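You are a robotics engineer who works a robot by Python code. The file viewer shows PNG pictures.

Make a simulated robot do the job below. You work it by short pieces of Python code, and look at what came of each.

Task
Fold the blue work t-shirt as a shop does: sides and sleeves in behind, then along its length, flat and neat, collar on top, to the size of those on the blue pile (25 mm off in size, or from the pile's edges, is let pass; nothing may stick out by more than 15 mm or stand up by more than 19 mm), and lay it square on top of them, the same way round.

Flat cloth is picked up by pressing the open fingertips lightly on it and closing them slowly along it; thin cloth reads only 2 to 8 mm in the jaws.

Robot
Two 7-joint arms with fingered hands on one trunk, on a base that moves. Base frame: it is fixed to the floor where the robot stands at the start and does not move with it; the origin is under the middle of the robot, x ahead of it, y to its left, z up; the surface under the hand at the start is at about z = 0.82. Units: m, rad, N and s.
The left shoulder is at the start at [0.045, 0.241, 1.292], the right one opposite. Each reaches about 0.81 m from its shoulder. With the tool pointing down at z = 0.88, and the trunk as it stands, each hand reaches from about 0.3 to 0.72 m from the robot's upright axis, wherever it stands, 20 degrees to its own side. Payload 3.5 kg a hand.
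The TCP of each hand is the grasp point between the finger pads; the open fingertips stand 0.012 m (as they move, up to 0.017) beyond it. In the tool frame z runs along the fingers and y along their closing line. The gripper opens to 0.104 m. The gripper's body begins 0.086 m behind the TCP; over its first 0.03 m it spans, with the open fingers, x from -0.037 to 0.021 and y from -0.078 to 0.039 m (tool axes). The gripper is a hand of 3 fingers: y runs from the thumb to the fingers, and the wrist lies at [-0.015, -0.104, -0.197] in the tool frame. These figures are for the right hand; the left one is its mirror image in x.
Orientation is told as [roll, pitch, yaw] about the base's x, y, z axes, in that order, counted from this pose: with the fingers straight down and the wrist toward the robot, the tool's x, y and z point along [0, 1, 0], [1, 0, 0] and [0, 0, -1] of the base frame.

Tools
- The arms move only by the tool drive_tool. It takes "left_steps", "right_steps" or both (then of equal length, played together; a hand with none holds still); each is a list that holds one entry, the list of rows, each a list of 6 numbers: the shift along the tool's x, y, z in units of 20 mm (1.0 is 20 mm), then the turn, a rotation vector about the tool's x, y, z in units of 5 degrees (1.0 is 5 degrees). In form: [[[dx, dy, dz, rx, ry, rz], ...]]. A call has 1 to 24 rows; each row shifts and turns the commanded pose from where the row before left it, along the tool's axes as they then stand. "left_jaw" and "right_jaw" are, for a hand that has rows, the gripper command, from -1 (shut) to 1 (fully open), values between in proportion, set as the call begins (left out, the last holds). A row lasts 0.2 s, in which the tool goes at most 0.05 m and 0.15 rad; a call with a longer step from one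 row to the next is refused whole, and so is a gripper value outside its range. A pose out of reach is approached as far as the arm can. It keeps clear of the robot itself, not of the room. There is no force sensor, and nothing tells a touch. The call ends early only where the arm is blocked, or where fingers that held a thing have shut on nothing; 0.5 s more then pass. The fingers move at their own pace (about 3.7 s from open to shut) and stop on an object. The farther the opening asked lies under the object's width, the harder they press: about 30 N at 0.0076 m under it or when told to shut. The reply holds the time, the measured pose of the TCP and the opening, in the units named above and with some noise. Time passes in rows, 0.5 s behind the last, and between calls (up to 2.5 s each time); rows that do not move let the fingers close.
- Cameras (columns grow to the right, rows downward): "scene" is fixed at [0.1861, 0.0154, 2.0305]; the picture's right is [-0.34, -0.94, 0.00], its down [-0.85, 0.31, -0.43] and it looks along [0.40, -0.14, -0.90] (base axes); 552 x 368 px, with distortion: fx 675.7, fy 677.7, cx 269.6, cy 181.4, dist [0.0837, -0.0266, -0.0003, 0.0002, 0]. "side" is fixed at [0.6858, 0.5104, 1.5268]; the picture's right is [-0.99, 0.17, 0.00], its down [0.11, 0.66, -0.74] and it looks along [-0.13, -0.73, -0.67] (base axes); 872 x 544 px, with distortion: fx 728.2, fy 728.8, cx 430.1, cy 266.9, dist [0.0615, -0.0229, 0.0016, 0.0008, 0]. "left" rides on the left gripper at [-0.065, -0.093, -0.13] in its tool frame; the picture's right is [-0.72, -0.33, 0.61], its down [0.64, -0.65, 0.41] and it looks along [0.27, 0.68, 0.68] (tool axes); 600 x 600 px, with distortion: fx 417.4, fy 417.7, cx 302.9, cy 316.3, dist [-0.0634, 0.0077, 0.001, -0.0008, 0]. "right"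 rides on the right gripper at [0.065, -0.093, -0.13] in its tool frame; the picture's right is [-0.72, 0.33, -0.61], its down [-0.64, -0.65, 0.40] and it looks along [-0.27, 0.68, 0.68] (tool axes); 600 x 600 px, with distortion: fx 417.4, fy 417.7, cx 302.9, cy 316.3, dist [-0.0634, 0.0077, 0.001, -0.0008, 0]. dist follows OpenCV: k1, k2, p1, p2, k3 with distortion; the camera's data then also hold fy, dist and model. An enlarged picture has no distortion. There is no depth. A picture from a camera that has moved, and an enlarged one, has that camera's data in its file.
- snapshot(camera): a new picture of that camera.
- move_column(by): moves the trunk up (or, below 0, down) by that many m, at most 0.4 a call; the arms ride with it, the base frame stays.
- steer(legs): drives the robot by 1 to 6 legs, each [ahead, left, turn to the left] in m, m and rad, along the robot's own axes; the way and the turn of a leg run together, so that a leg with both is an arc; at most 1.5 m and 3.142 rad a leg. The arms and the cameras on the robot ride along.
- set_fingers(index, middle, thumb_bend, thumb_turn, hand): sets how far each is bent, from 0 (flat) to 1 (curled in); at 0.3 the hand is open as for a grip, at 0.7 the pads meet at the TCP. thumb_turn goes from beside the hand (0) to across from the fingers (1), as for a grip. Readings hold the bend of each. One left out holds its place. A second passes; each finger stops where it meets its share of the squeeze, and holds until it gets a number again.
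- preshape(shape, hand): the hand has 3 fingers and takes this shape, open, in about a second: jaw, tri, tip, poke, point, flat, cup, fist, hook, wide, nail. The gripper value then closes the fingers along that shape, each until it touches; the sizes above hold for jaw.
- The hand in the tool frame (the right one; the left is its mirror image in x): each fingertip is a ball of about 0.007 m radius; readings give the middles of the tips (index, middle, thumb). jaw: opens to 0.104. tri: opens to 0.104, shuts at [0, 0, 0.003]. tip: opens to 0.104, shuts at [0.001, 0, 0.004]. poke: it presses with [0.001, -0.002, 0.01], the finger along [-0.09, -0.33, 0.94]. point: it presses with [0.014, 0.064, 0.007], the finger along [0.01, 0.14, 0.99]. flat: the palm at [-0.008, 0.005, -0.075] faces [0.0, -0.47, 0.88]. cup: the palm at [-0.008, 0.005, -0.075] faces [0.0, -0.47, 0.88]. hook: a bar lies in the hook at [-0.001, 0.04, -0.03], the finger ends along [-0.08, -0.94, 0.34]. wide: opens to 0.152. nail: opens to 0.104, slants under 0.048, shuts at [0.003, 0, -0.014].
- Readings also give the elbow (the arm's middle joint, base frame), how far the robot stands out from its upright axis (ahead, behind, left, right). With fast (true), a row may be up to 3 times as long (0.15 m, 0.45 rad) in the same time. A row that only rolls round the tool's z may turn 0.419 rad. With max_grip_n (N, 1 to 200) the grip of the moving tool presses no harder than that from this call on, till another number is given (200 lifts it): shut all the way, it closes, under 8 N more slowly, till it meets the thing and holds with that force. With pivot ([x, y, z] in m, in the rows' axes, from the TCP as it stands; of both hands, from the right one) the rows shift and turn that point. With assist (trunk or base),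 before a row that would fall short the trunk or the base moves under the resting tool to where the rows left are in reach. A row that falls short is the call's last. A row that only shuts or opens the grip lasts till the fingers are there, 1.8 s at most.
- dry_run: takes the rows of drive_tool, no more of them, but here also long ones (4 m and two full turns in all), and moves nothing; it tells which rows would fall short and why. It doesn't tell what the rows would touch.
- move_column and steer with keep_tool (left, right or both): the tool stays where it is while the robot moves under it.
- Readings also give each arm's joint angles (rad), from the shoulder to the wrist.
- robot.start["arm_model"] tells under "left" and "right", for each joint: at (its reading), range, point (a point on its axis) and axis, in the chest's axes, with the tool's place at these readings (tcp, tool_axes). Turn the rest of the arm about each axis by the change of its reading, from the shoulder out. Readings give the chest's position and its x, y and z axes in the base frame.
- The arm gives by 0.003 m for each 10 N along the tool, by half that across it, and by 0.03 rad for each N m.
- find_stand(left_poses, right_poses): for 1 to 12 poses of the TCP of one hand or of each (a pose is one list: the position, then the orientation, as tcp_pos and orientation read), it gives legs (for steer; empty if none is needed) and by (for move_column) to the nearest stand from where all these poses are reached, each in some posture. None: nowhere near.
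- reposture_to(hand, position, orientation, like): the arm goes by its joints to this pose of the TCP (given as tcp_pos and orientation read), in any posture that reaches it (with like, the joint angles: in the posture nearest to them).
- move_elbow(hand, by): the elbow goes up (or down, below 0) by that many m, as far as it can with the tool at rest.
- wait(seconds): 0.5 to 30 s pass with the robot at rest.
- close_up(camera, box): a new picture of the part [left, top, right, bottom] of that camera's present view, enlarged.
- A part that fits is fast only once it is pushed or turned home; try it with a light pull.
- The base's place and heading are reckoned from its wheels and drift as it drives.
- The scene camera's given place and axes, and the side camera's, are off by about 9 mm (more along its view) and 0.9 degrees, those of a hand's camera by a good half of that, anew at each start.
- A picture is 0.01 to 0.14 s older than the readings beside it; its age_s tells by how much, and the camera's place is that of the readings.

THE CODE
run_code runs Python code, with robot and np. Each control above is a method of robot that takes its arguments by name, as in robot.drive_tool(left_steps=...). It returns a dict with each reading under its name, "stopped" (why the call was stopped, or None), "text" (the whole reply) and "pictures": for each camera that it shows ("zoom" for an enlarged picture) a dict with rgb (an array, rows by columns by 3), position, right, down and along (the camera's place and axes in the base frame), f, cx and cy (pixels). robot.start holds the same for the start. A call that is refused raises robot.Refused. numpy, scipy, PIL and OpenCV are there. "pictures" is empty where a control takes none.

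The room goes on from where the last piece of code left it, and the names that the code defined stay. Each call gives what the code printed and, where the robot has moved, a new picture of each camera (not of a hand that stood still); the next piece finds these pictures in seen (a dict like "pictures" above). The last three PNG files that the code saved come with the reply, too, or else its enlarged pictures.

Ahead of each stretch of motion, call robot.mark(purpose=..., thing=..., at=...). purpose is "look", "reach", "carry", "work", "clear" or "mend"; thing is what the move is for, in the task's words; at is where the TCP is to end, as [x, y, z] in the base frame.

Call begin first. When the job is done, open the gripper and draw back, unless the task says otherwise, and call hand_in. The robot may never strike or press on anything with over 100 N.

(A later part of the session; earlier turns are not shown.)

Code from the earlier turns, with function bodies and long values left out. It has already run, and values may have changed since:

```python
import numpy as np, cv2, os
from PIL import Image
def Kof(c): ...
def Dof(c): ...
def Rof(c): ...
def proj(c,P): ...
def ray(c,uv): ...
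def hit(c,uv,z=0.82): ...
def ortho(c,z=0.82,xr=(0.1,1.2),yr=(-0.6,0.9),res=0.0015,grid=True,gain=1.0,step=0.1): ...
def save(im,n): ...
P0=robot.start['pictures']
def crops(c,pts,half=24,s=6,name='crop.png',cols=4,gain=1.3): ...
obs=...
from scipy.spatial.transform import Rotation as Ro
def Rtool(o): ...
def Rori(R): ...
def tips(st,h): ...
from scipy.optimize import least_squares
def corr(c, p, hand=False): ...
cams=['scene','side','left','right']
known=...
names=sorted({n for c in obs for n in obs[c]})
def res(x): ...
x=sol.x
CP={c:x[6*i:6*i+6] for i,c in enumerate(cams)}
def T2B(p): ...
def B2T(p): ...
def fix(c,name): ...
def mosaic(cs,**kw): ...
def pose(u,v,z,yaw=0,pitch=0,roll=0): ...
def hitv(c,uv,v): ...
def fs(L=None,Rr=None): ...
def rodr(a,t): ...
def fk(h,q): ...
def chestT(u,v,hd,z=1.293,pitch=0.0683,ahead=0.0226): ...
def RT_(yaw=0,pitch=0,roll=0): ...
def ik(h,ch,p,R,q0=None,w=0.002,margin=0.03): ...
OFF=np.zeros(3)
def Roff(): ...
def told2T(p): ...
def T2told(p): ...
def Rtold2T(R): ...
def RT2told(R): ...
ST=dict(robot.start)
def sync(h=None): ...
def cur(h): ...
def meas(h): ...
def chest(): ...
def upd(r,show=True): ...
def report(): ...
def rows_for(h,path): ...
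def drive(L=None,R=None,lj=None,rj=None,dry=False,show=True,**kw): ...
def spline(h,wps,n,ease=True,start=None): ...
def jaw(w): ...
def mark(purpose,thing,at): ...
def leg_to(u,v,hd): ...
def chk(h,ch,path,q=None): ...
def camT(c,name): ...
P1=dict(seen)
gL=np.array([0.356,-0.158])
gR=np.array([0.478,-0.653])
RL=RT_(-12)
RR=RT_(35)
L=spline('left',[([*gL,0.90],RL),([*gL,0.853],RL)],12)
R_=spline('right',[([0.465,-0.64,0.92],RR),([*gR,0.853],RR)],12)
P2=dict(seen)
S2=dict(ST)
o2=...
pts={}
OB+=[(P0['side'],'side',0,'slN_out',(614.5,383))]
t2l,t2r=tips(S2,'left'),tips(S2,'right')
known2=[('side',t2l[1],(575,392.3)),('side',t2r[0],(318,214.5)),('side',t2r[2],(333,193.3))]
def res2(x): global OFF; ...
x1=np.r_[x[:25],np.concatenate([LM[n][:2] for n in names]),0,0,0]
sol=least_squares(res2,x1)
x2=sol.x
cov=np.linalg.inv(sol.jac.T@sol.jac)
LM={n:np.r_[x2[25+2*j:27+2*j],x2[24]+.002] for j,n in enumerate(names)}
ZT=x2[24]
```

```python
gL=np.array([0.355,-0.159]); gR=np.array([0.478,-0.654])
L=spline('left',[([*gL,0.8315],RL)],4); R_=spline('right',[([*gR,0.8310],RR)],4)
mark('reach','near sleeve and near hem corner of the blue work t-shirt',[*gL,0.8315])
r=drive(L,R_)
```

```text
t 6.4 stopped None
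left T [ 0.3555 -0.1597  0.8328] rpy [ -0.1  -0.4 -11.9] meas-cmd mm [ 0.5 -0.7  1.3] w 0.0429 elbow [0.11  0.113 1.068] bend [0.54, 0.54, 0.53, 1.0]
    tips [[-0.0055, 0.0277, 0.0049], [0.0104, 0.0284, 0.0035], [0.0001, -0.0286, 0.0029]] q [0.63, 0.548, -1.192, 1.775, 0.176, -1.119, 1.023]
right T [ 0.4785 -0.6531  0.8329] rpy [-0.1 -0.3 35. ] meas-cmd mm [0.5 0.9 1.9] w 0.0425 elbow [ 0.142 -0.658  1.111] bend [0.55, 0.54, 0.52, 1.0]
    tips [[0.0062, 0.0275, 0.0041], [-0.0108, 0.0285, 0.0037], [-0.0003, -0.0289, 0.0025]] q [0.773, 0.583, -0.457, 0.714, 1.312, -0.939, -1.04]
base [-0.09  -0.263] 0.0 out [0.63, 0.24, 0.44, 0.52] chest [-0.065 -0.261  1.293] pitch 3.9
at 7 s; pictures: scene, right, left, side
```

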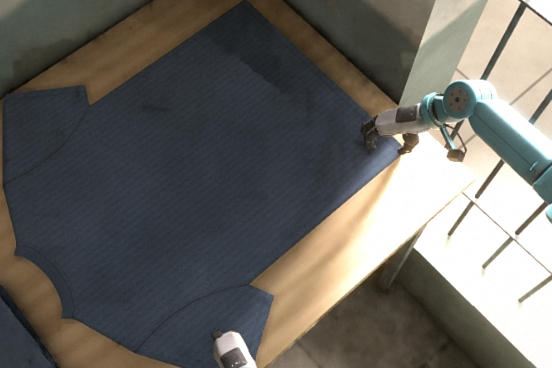

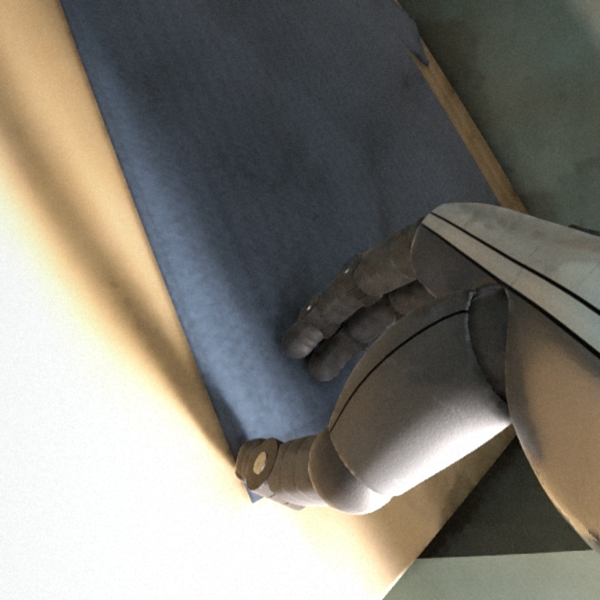

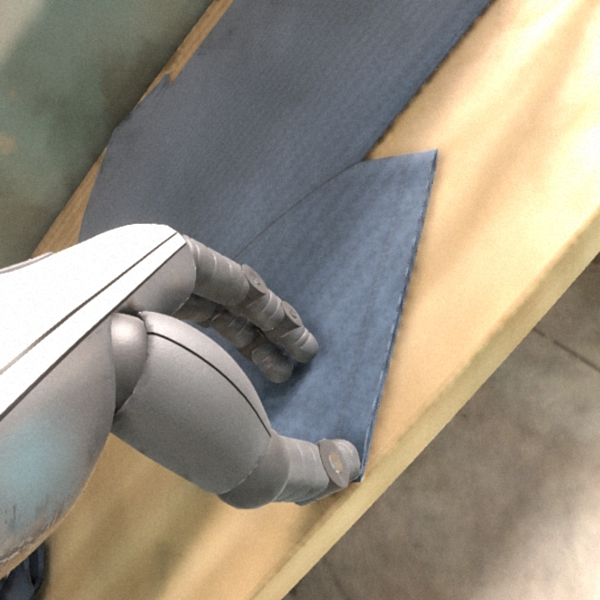

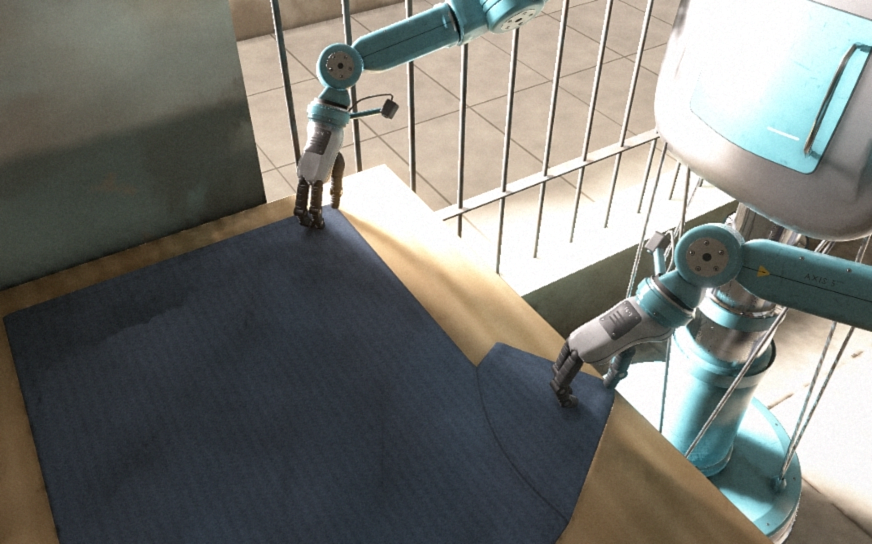

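```python
L=spline('left',[([*gL,0.8308],RL)],8); R_=spline('right',[([*gR,0.8305],RR)],8)
mark('reach','near sleeve and near hem corner of the blue work t-shirt',[*gL,0.831])
r=drive(L,R_,lj=-1,rj=-1)
```

```text
t 10.2 stopped None
left T [ 0.3556 -0.1599  0.8337] rpy [ -0.   -0.3 -11.9] meas-cmd mm [ 0.6 -0.9  2.9] w 0.0 elbow [0.111 0.112 1.068] bend [0.7, 0.7, 0.7, 1.0]
    tips [[-0.0062, 0.0015, 0.0042], [0.009, 0.0037, 0.0054], [0.0018, -0.0077, 0.0044]] q [0.632, 0.546, -1.192, 1.777, 0.178, -1.122, 1.019]
right T [ 0.4793 -0.6531  0.834 ] rpy [-0.2 -0.3 35. ] meas-cmd mm [1.3 0.9 3.5] w 0.0 elbow [ 0.143 -0.658  1.112] bend [0.72, 0.7, 0.7, 1.0]
    tips [[0.006, -0.0055, 0.0018], [-0.0087, 0.0042, 0.0057], [-0.004, -0.0119, 0.0043]] q [0.777, 0.583, -0.459, 0.712, 1.309, -0.939, -1.038]
base [-0.09  -0.263] 0.0 out [0.62, 0.24, 0.44, 0.52] chest [-0.065 -0.261  1.293] pitch 3.9
at 10 s; pictures: scene, right, left, side
```

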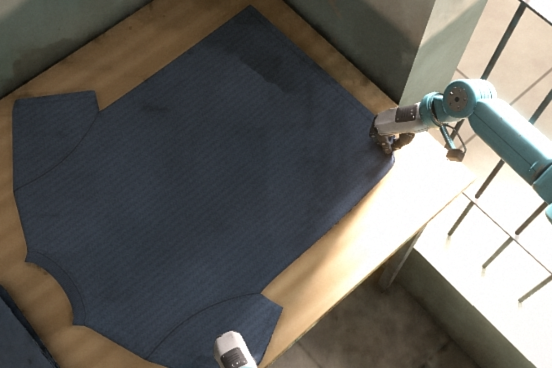

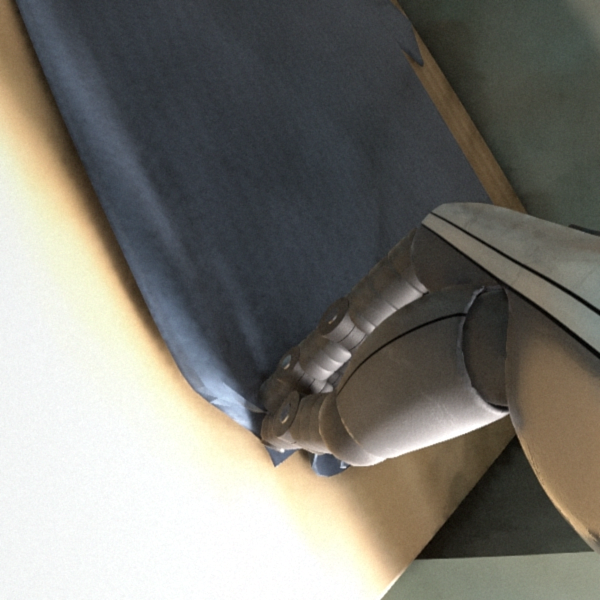

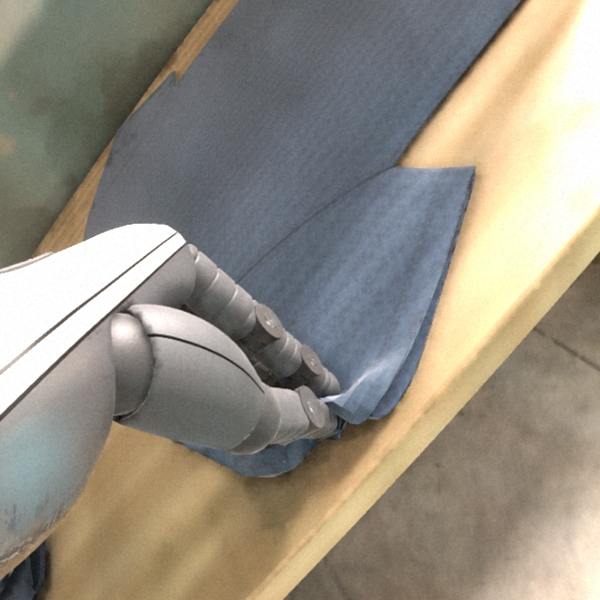

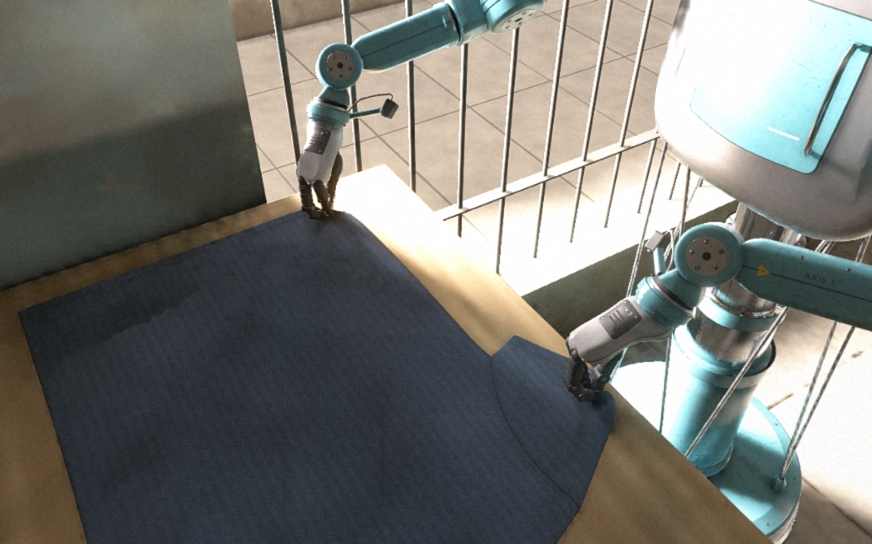

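```python
a=robot.close_up(camera='left',box=[220,320,440,540])
b=robot.close_up(camera='right',box=[190,320,390,520])
save(ortho(camT(seen['scene'],'scene'),z=ZT+.002,xr=(0.2,1.15),yr=(-0.85,0.25),res=0.0012,gain=1.4),'o1.png')
Image.fromarray(np.hstack([a['pictures']['zoom']['rgb'],b['pictures']['zoom']['rgb']])).save('z.png')
```

```text
at 10 s; pictures: o1.png, z.png
```

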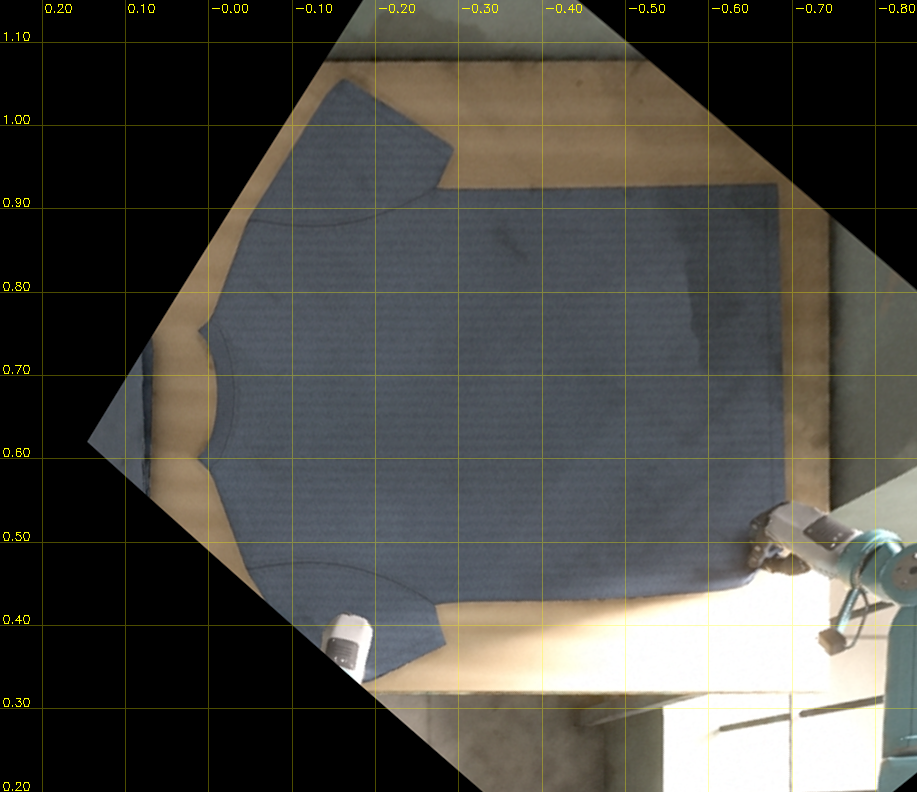

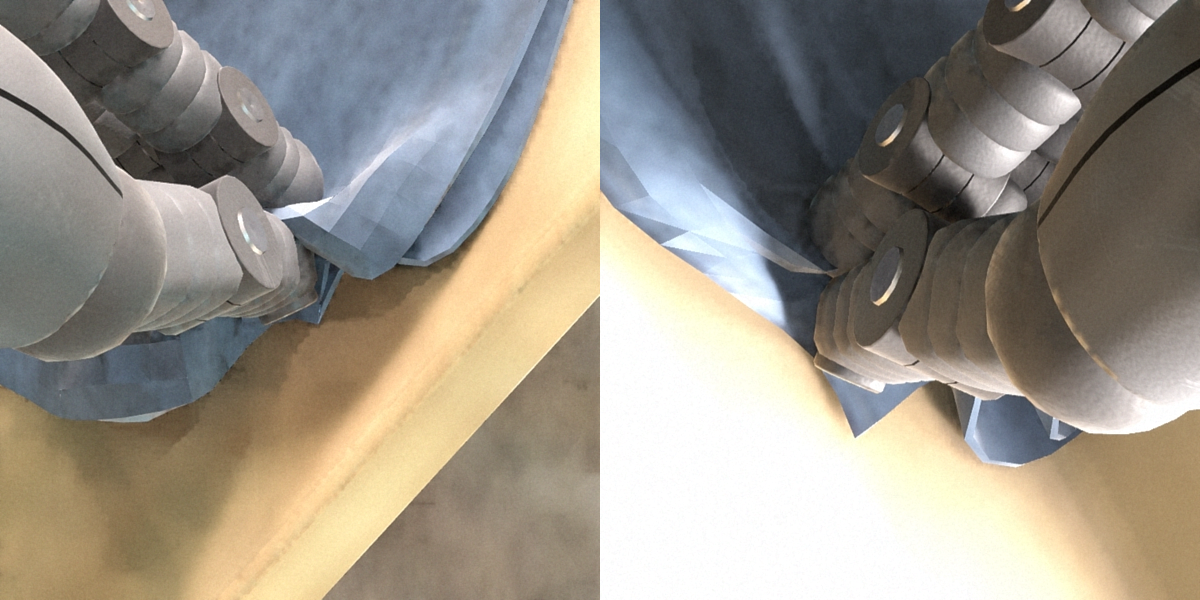

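```python
L=spline('left',[([0.335,-0.158,0.848],RL),([0.185,-0.155,0.865],RL)],14)
R_=spline('right',[([0.458,-0.653,0.843],RR),([0.300,-0.650,0.850],RR)],14)
drive(L,R_,dry=True)
```

```text
every row is in reach
left fingertips at the last pose, as now bent (base frame): [[0.232, -0.081, 0.861], [0.232, -0.065, 0.86], [0.221, -0.074, 0.861]]
right fingertips at the last pose, as now bent (base frame): [[0.512, -0.494, 0.848], [0.528, -0.495, 0.845], [0.515, -0.505, 0.846]]
at 10 s; pictures: scene, side
```

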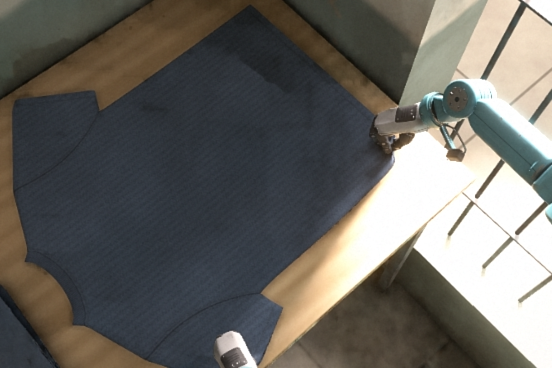

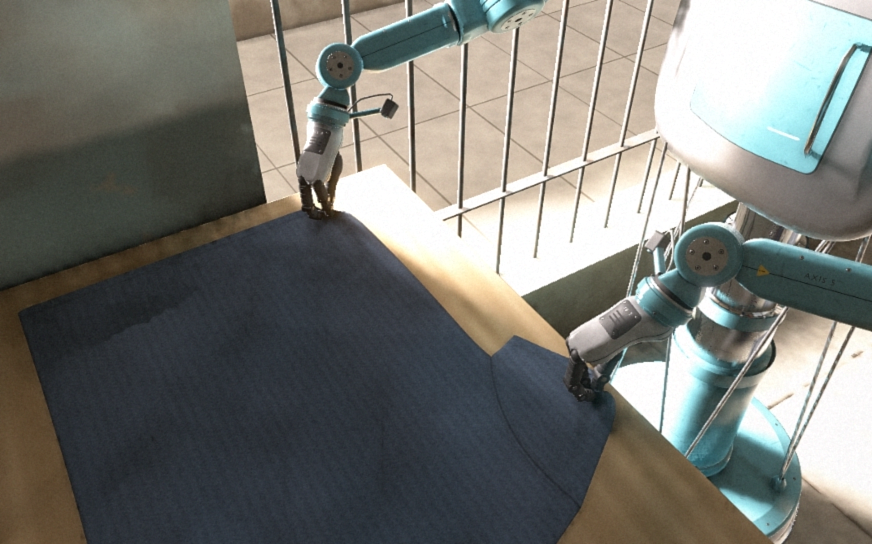

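```python
mark('work','blue work t-shirt, draw it nearer by its near side',[0.185,-0.155,0.865])
r=drive(L,R_)
def look(z=None,xr=(0.1,1.15),yr=(-0.85,0.25),cams_=('scene',),res=0.0012,step=0.05):
    for c in cams_:
        pic=robot.snapshot(camera=c)['pictures'][c]
        save(ortho(camT(pic,c),z=ZT+.003 if z is None else z,xr=xr,yr=yr,res=res,gain=1.6,step=step),'o_%s.png'%c)
look()
```

```text
t 13.7 stopped None
left T [ 0.185  -0.1548  0.8648] rpy [  0.1  -0.1 -11.9] meas-cmd mm [ 0.   0.2 -0.2] w 0.0 elbow [0.033 0.156 1.058] bend [0.7, 0.7, 0.7, 1.0]
    tips [[-0.0062, 0.0015, 0.0042], [0.0098, 0.0047, 0.0053], [0.0018, -0.0077, 0.0044]] q [0.354, 0.719, -1.33, 2.337, -0.166, -1.447, 1.22]
right T [ 0.3003 -0.6497  0.8502] rpy [ 0.  -0.1 35. ] meas-cmd mm [0.3 0.3 0.2] w 0.0 elbow [-0.039 -0.764  1.139] bend [0.73, 0.7, 0.7, 1.0]
    tips [[0.0052, -0.0049, 0.0007], [-0.012, 0.0042, 0.0052], [-0.0039, -0.0111, 0.0042]] q [-0.068, 1.075, -0.25, 1.712, 1.34, -0.702, -0.553]
base [-0.09  -0.263] 0.0 out [0.44, 0.24, 0.48, 0.57] chest [-0.064 -0.262  1.293] pitch 3.9
at 14 s; pictures: scene, right, left, side, o_scene.png
```

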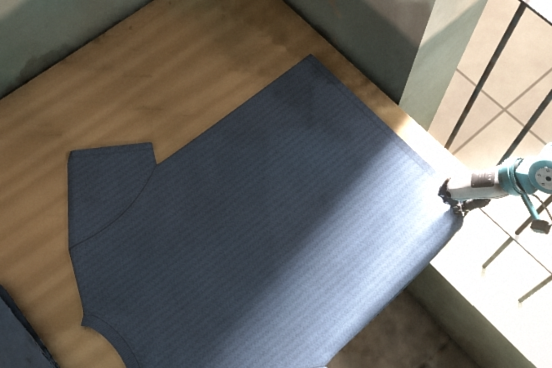

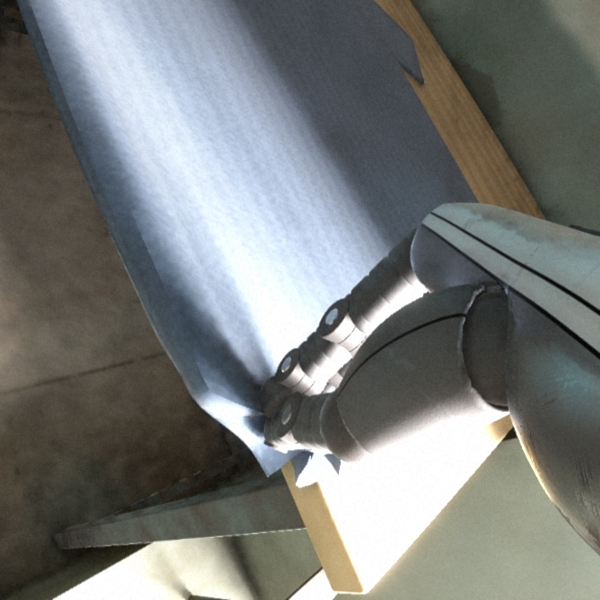

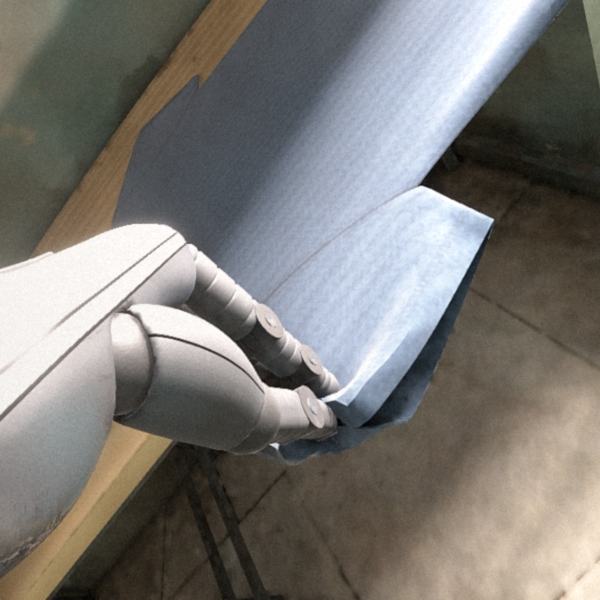

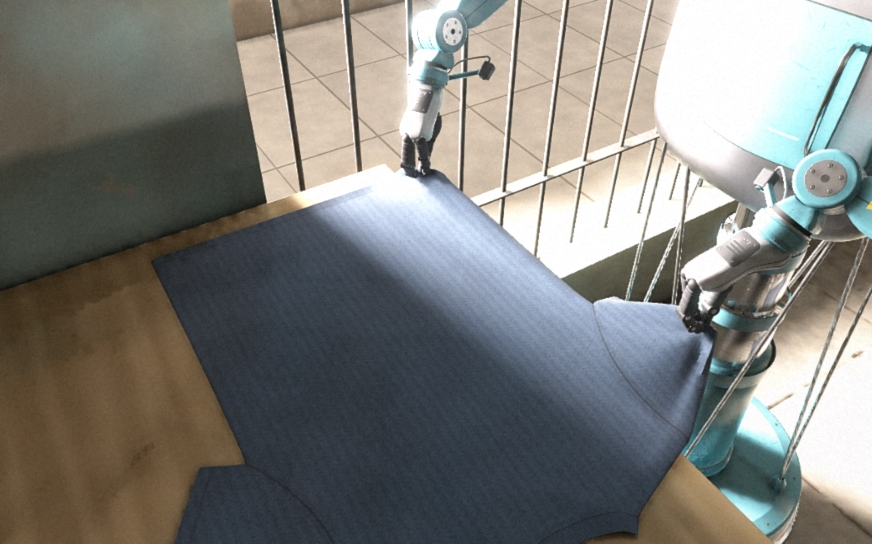

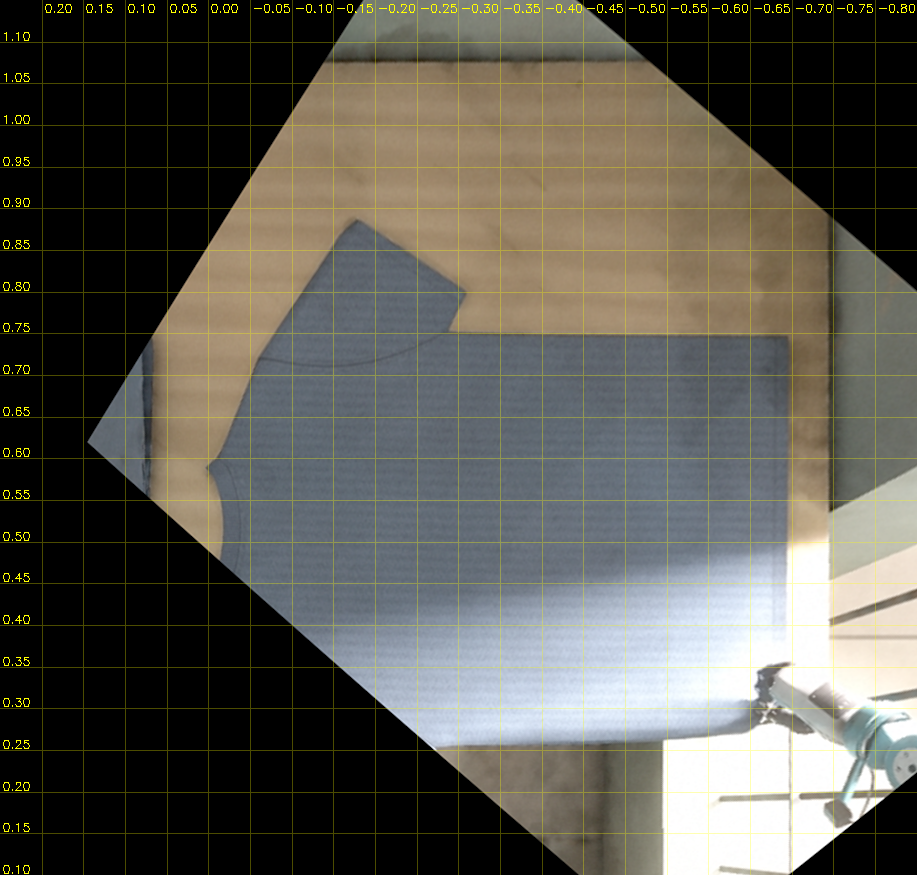

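```python
look(cams_=('side',),xr=(0.1,0.95),yr=(-0.8,0.15),res=0.001)
save(ortho(camT(seen['left'],'left'),z=0.835,xr=(0.1,0.6),yr=(-0.45,0.1),res=0.0007,gain=1.2,step=0.05),'o_l.png')
```

```text
at 14 s; pictures: o_side.png, o_l.png
```

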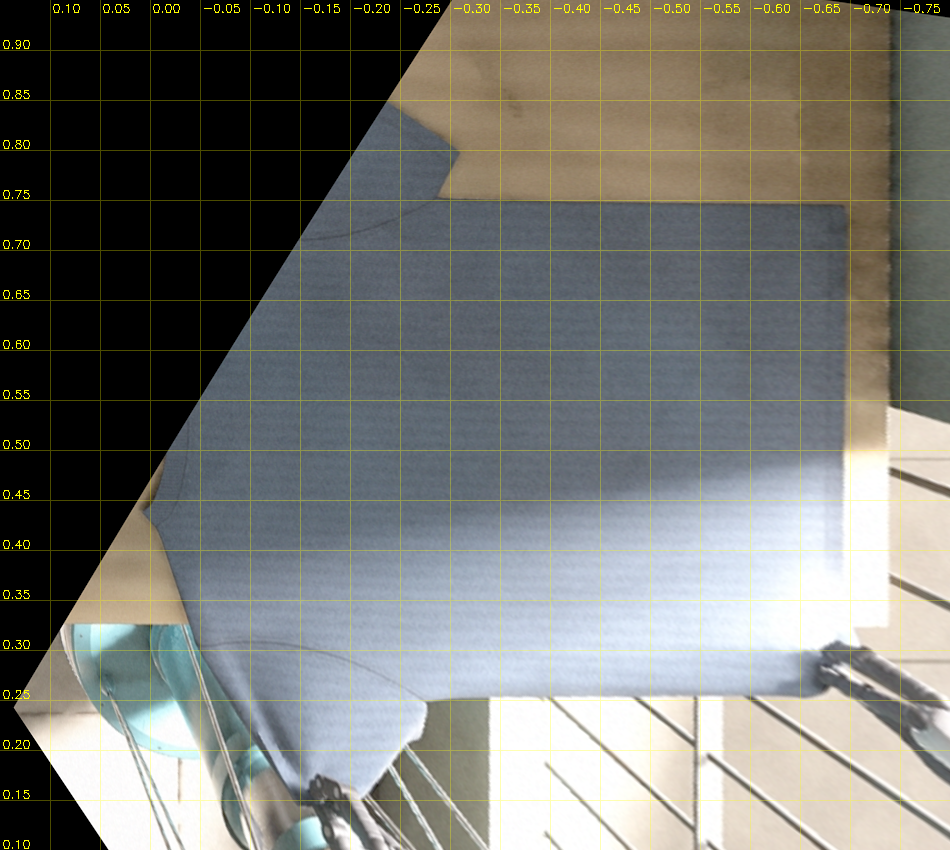

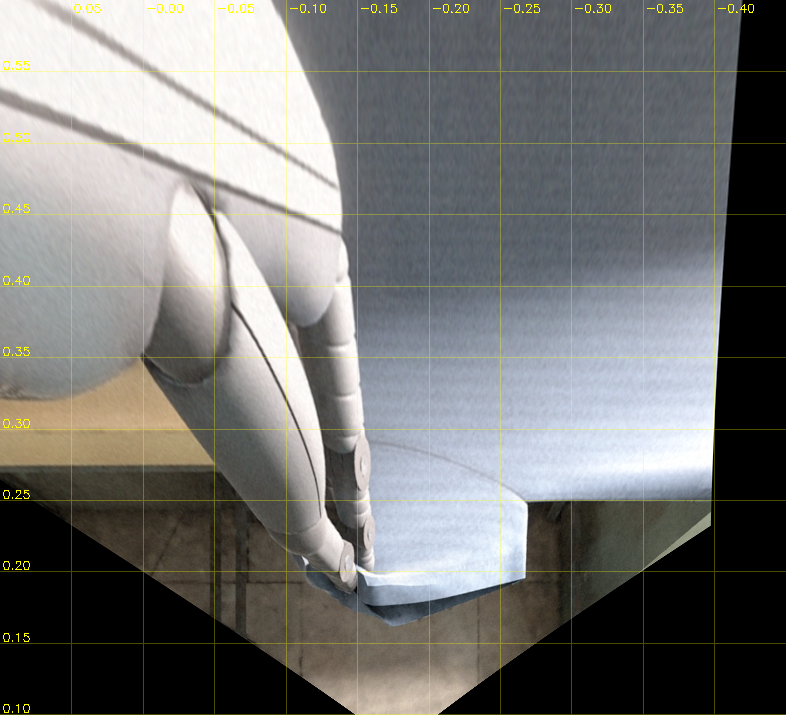

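```python
def rotv(deg): return Ro.from_euler('y',np.radians(deg)).as_matrix()
def arc(uf,r,v0,v1,angs,k=0.88,z0=0.838):
    return [np.array([uf-r*np.cos(a),v0+(v1-v0)*a/np.pi,z0+k*r*np.sin(a)]) for a in np.radians(angs)]
angs=[35,60,90,120,145]
wl=[(p,RL) for p in arc(0.367,0.181,-0.155,-0.163,angs)]
wr=[(p,rotv(t)@RT_(35-t*0.5)) for p,t in zip(arc(0.362,0.060,-0.650,-0.654,angs,k=0.9),[2,6,12,17,20])]
L=spline('left',wl,18);R_=spline('right',wr,18)
rr=robot.dry_run(left_steps=[rows_for('left',L)[0]],right_steps=[rows_for('right',R_)[0]]); print(rr['text'][:200])
if rr['text'].startswith('every'):
    mark('work','fold the near side and sleeve of the blue work t-shirt in',wl[-1][0])
    r=drive(L,R_); look(cams_=('side',),xr=(0.1,0.95),yr=(-0.8,0.15),res=0.001)
```

```text
every row is in reach
left fingertips at the last pose, as now bent (base frame): [[0.542, 0.035, 0.925], [0.542, 0.05, 0.924], [0.531, 0.041, 0.925]]
right fingertips at the last pose, as now bent (b
t 18.4 stopped None
left T [ 0.5157 -0.1619  0.9295] rpy [ -0.   -0.1 -12.1] meas-cmd mm [ 0.5 -0.5  0.1] w 0.0 elbow [0.196 0.047 1.12 ] bend [0.7, 0.7, 0.7, 1.0]
    tips [[-0.0062, 0.0015, 0.0042], [0.0098, 0.0047, 0.0053], [0.0018, -0.0077, 0.0044]] q [0.963, 0.307, -0.983, 1.276, 0.511, -1.11, 0.599]
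right T [ 0.4116 -0.6532  0.8692] rpy [ 8.7 17.9 26.6] meas-cmd mm [ 0.4 -0.   0.2] w 0.0 elbow [ 0.119 -0.692  1.122] bend [0.73, 0.7, 0.7, 1.0]
    tips [[0.0047, -0.006, 0.001], [-0.012, 0.0042, 0.0052], [-0.0049, -0.0098, 0.0039]] q [0.731, 0.726, -0.546, 1.058, 1.147, -1.26, -0.436]
base [-0.09  -0.263] 0.0 out [0.65, 0.24, 0.39, 0.51] chest [-0.064 -0.261  1.293] pitch 3.9
at 19 s; pictures: scene, right, left, side, o_side.png
```

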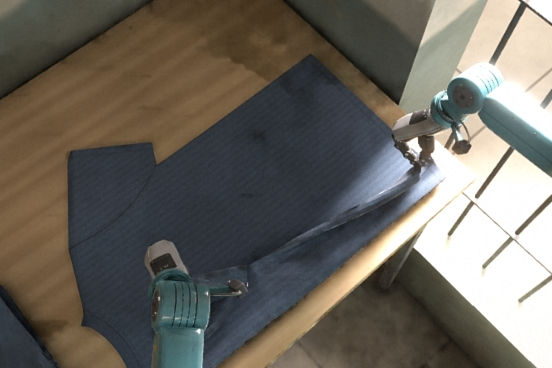

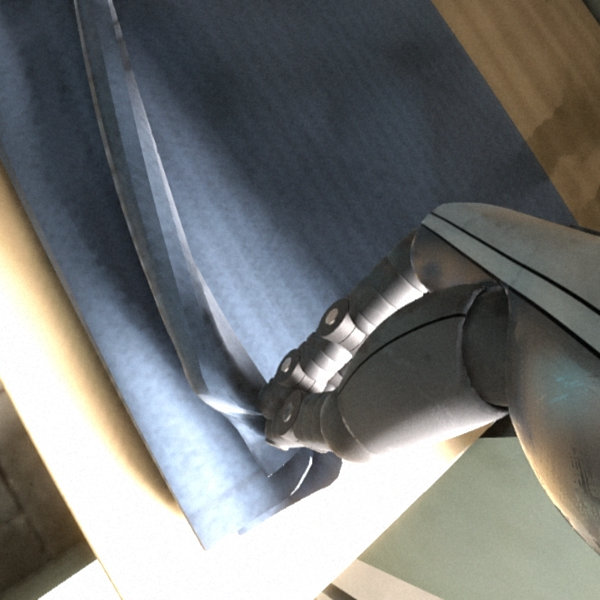

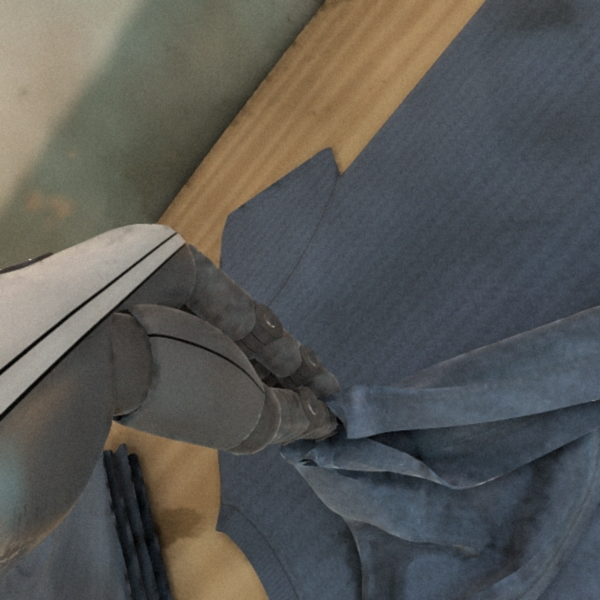

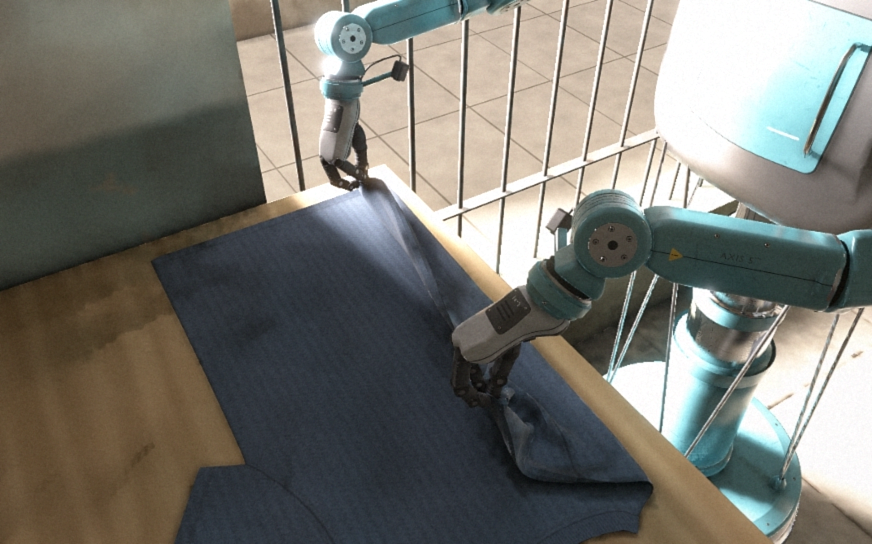

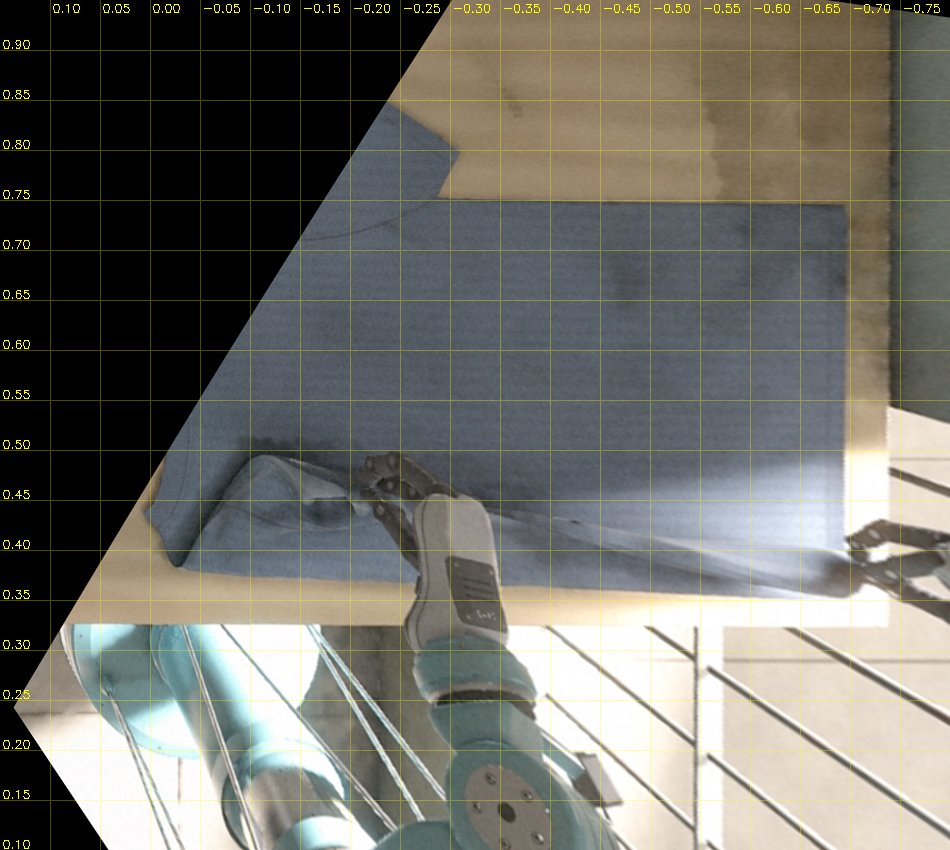

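```python
a=robot.close_up(camera='side',box=[300,150,520,370])
b=robot.close_up(camera='side',box=[430,330,680,544])
c=robot.close_up(camera='scene',box=[220,120,470,330])
```

```text
at 19 s; pictures: 054_zoom.png, 055_zoom.png, 056_zoom.png
```

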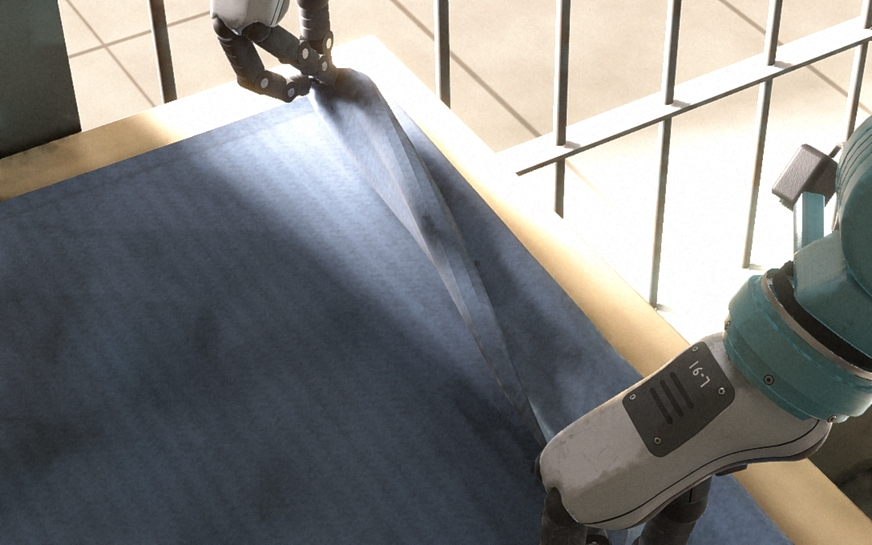

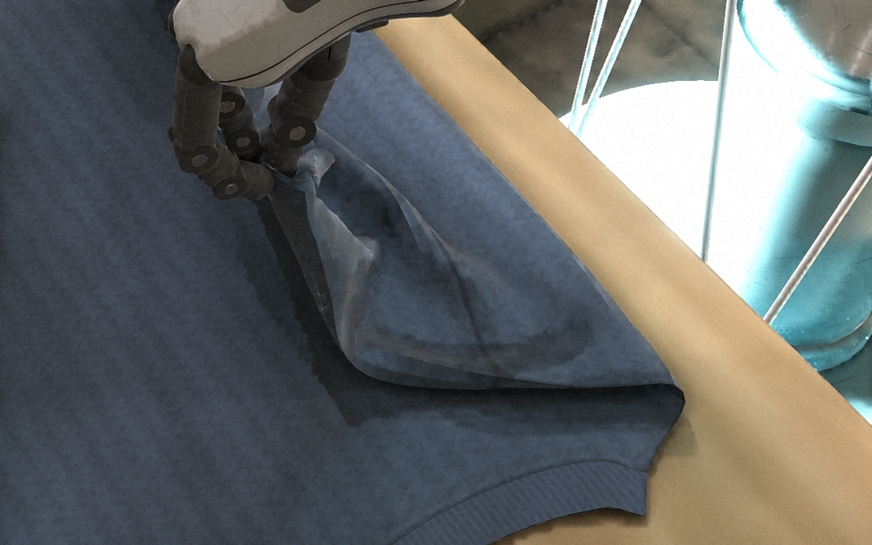

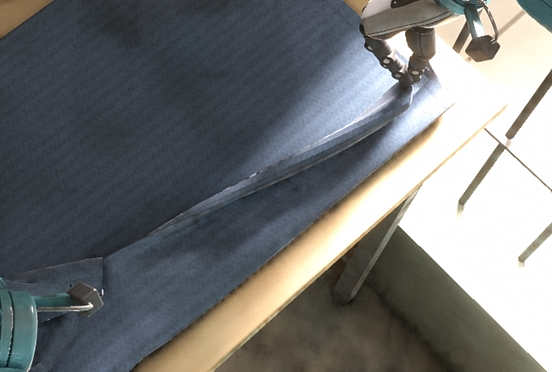

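```python
RR2=rotv(35)@RT_(20); RL2=rotv(3)@RL
L=spline('left',[([0.535,-0.163,0.885],RL),([0.546,-0.164,0.846],RL)],7)
R_=spline('right',[([0.428,-0.656,0.852],RR2)],7)
rr=robot.dry_run(left_steps=[rows_for('left',L)[0]],right_steps=[rows_for('right',R_)[0]]); print(rr['text'][:200])
if rr['text'].startswith('every'):
    mark('work','fold the near side and sleeve of the blue work t-shirt in',[0.546,-0.164,0.846])
    r=drive(L,R_); look(cams_=('side',),xr=(0.1,0.95),yr=(-0.8,0.15),res=0.001)
```

```text
every row is in reach
left fingertips at the last pose, as now bent (base frame): [[0.572, 0.044, 0.842], [0.572, 0.059, 0.841], [0.56, 0.05, 0.842]]
right fingertips at the last pose, as now bent (ba
t 20.6 stopped None
left T [ 0.5461 -0.1649  0.8463] rpy [  0.   -0.1 -11.9] meas-cmd mm [ 0.1 -0.9  0.3] w 0.0 elbow [ 0.203 -0.01   1.117] bend [0.7, 0.7, 0.7, 1.0]
    tips [[-0.0062, 0.0015, 0.0042], [0.0098, 0.0047, 0.0053], [0.0018, -0.0077, 0.0044]] q [0.972, 0.115, -0.995, 0.759, 0.52, -0.771, 0.452]
right T [ 0.4245 -0.6554  0.8546] rpy [12.7 30.7 24.2] meas-cmd mm [-3.5  0.6  2.6] w 0.0 elbow [ 0.216 -0.606  1.179] bend [0.73, 0.7, 0.7, 1.0]
    tips [[0.0053, -0.0067, 0.001], [-0.012, 0.0042, 0.0052], [-0.0049, -0.0098, 0.0039]] q [1.155, 0.408, -0.698, 0.173, 1.072, -1.278, -0.681]
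base [-0.09  -0.263] 0.0 out [0.68, 0.24, 0.33, 0.5] chest [-0.064 -0.262  1.293] pitch 3.9
at 21 s; pictures: scene, right, left, side, o_side.png
```

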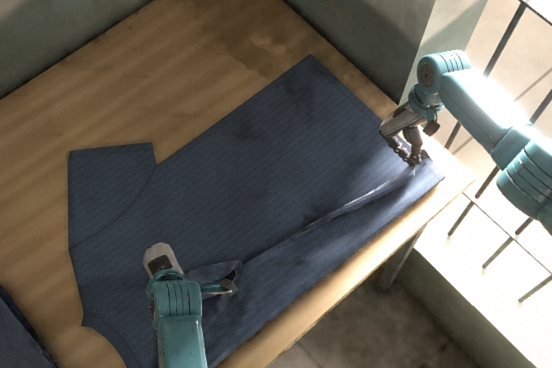

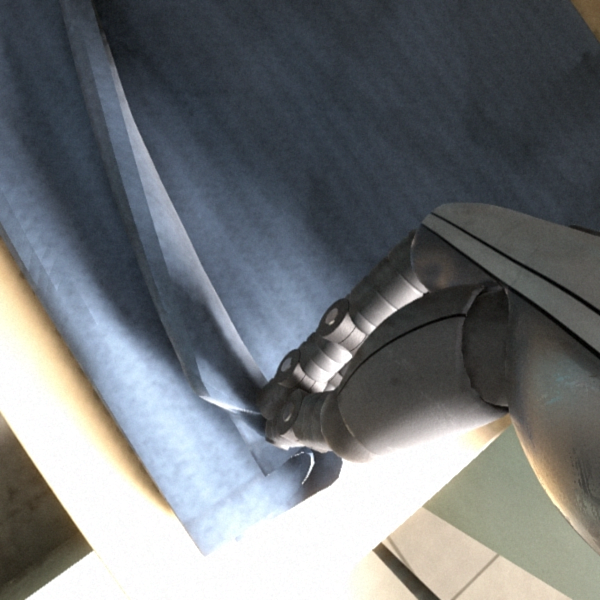

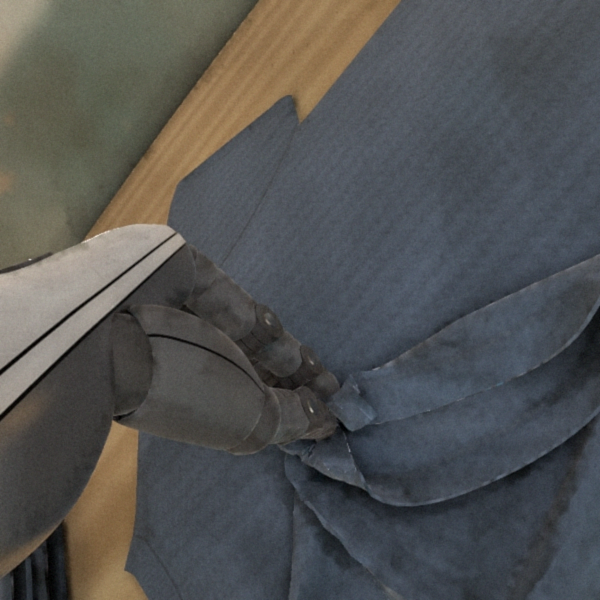

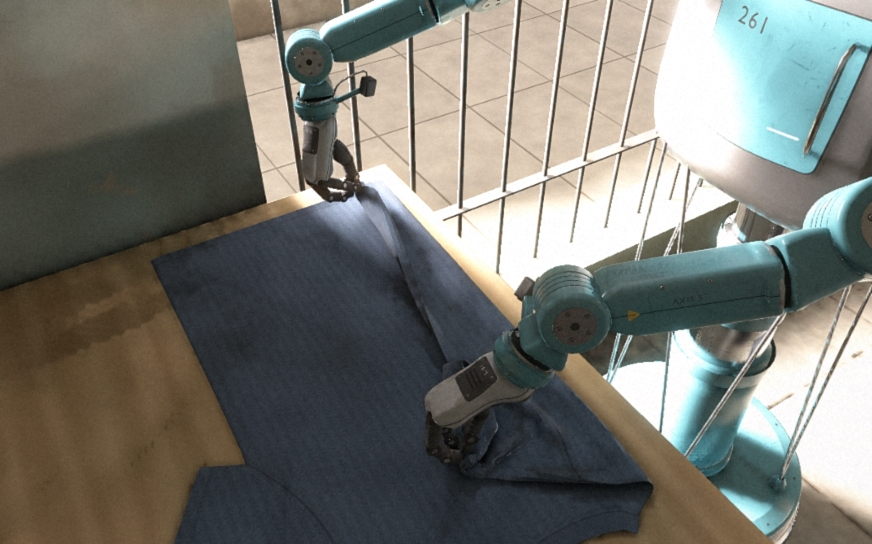

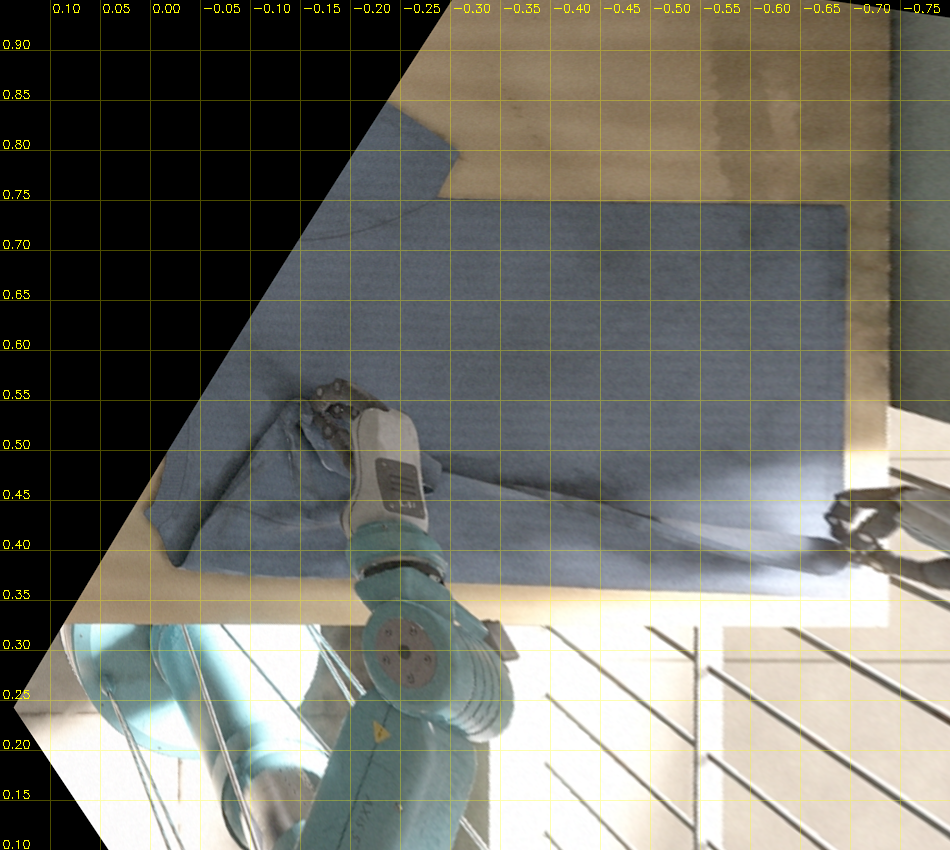

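```python
L=[cur('left')]*2+spline('left',[([0.562,-0.167,0.850],RL)],6)
R_=[cur('right')]*2+spline('right',[([0.444,-0.653,0.858],rotv(20)@RT_(20))],6)
mark('clear','near side of the blue work t-shirt',[0.562,-0.167,0.85])
r=drive(L,R_,lj=jaw(0.036),rj=jaw(0.036))
```

```text
t 23.5 stopped None
left T [ 0.5627 -0.1674  0.8508] rpy [  0.   -0.1 -11.9] meas-cmd mm [ 0.7 -0.4  0.8] w 0.0355 elbow [ 0.215 -0.038  1.136] bend [0.56, 0.56, 0.57, 1.0]
    tips [[-0.0062, 0.0247, 0.0039], [0.0105, 0.0256, 0.0042], [-0.0002, -0.0268, 0.0025]] q [1.04, 0.026, -0.977, 0.546, 0.585, -0.698, 0.347]
right T [ 0.439  -0.6521  0.8615] rpy [ 6.4 17.1 21.4] meas-cmd mm [-5.   0.9  3.5] w 0.0355 elbow [ 0.138 -0.674  1.123] bend [0.56, 0.56, 0.56, 1.0]
    tips [[0.006, 0.0248, 0.0038], [-0.0111, 0.025, 0.0044], [-0.0006, -0.0259, 0.0031]] q [0.794, 0.654, -0.562, 0.935, 1.07, -1.194, -0.403]
base [-0.09  -0.263] 0.0 out [0.72, 0.24, 0.31, 0.5] chest [-0.064 -0.262  1.294] pitch 3.9
at 23 s; pictures: scene, right, left, side
```

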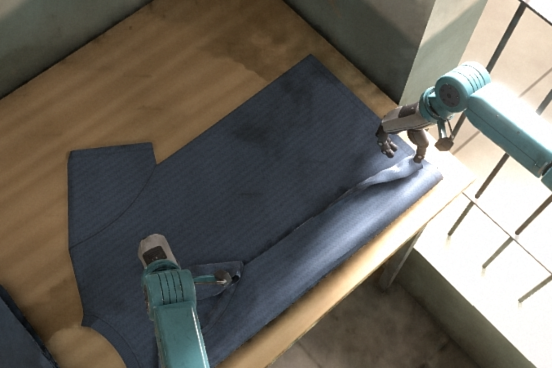

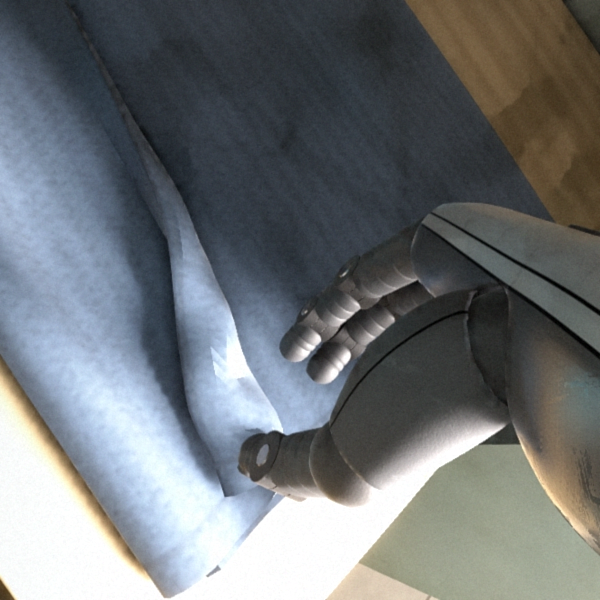

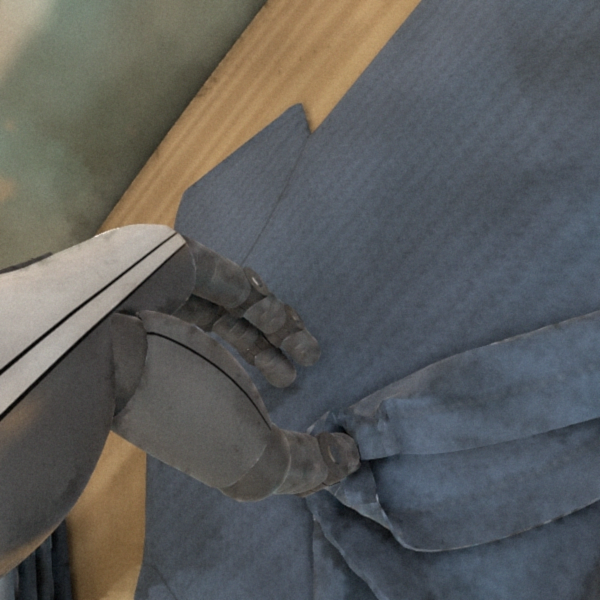

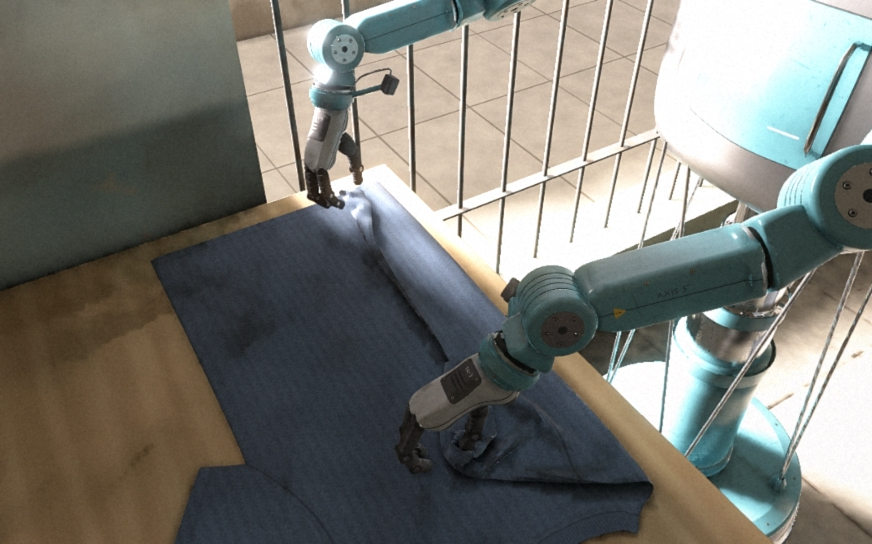

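```python
sync('right')
a=robot.close_up(camera='side',box=[300,150,440,260])
b=robot.close_up(camera='side',box=[400,370,580,510])
c=robot.close_up(camera='left',box=[280,280,600,600])
```

```text
at 23 s; pictures: 063_zoom.png, 064_zoom.png, 065_zoom.png
```

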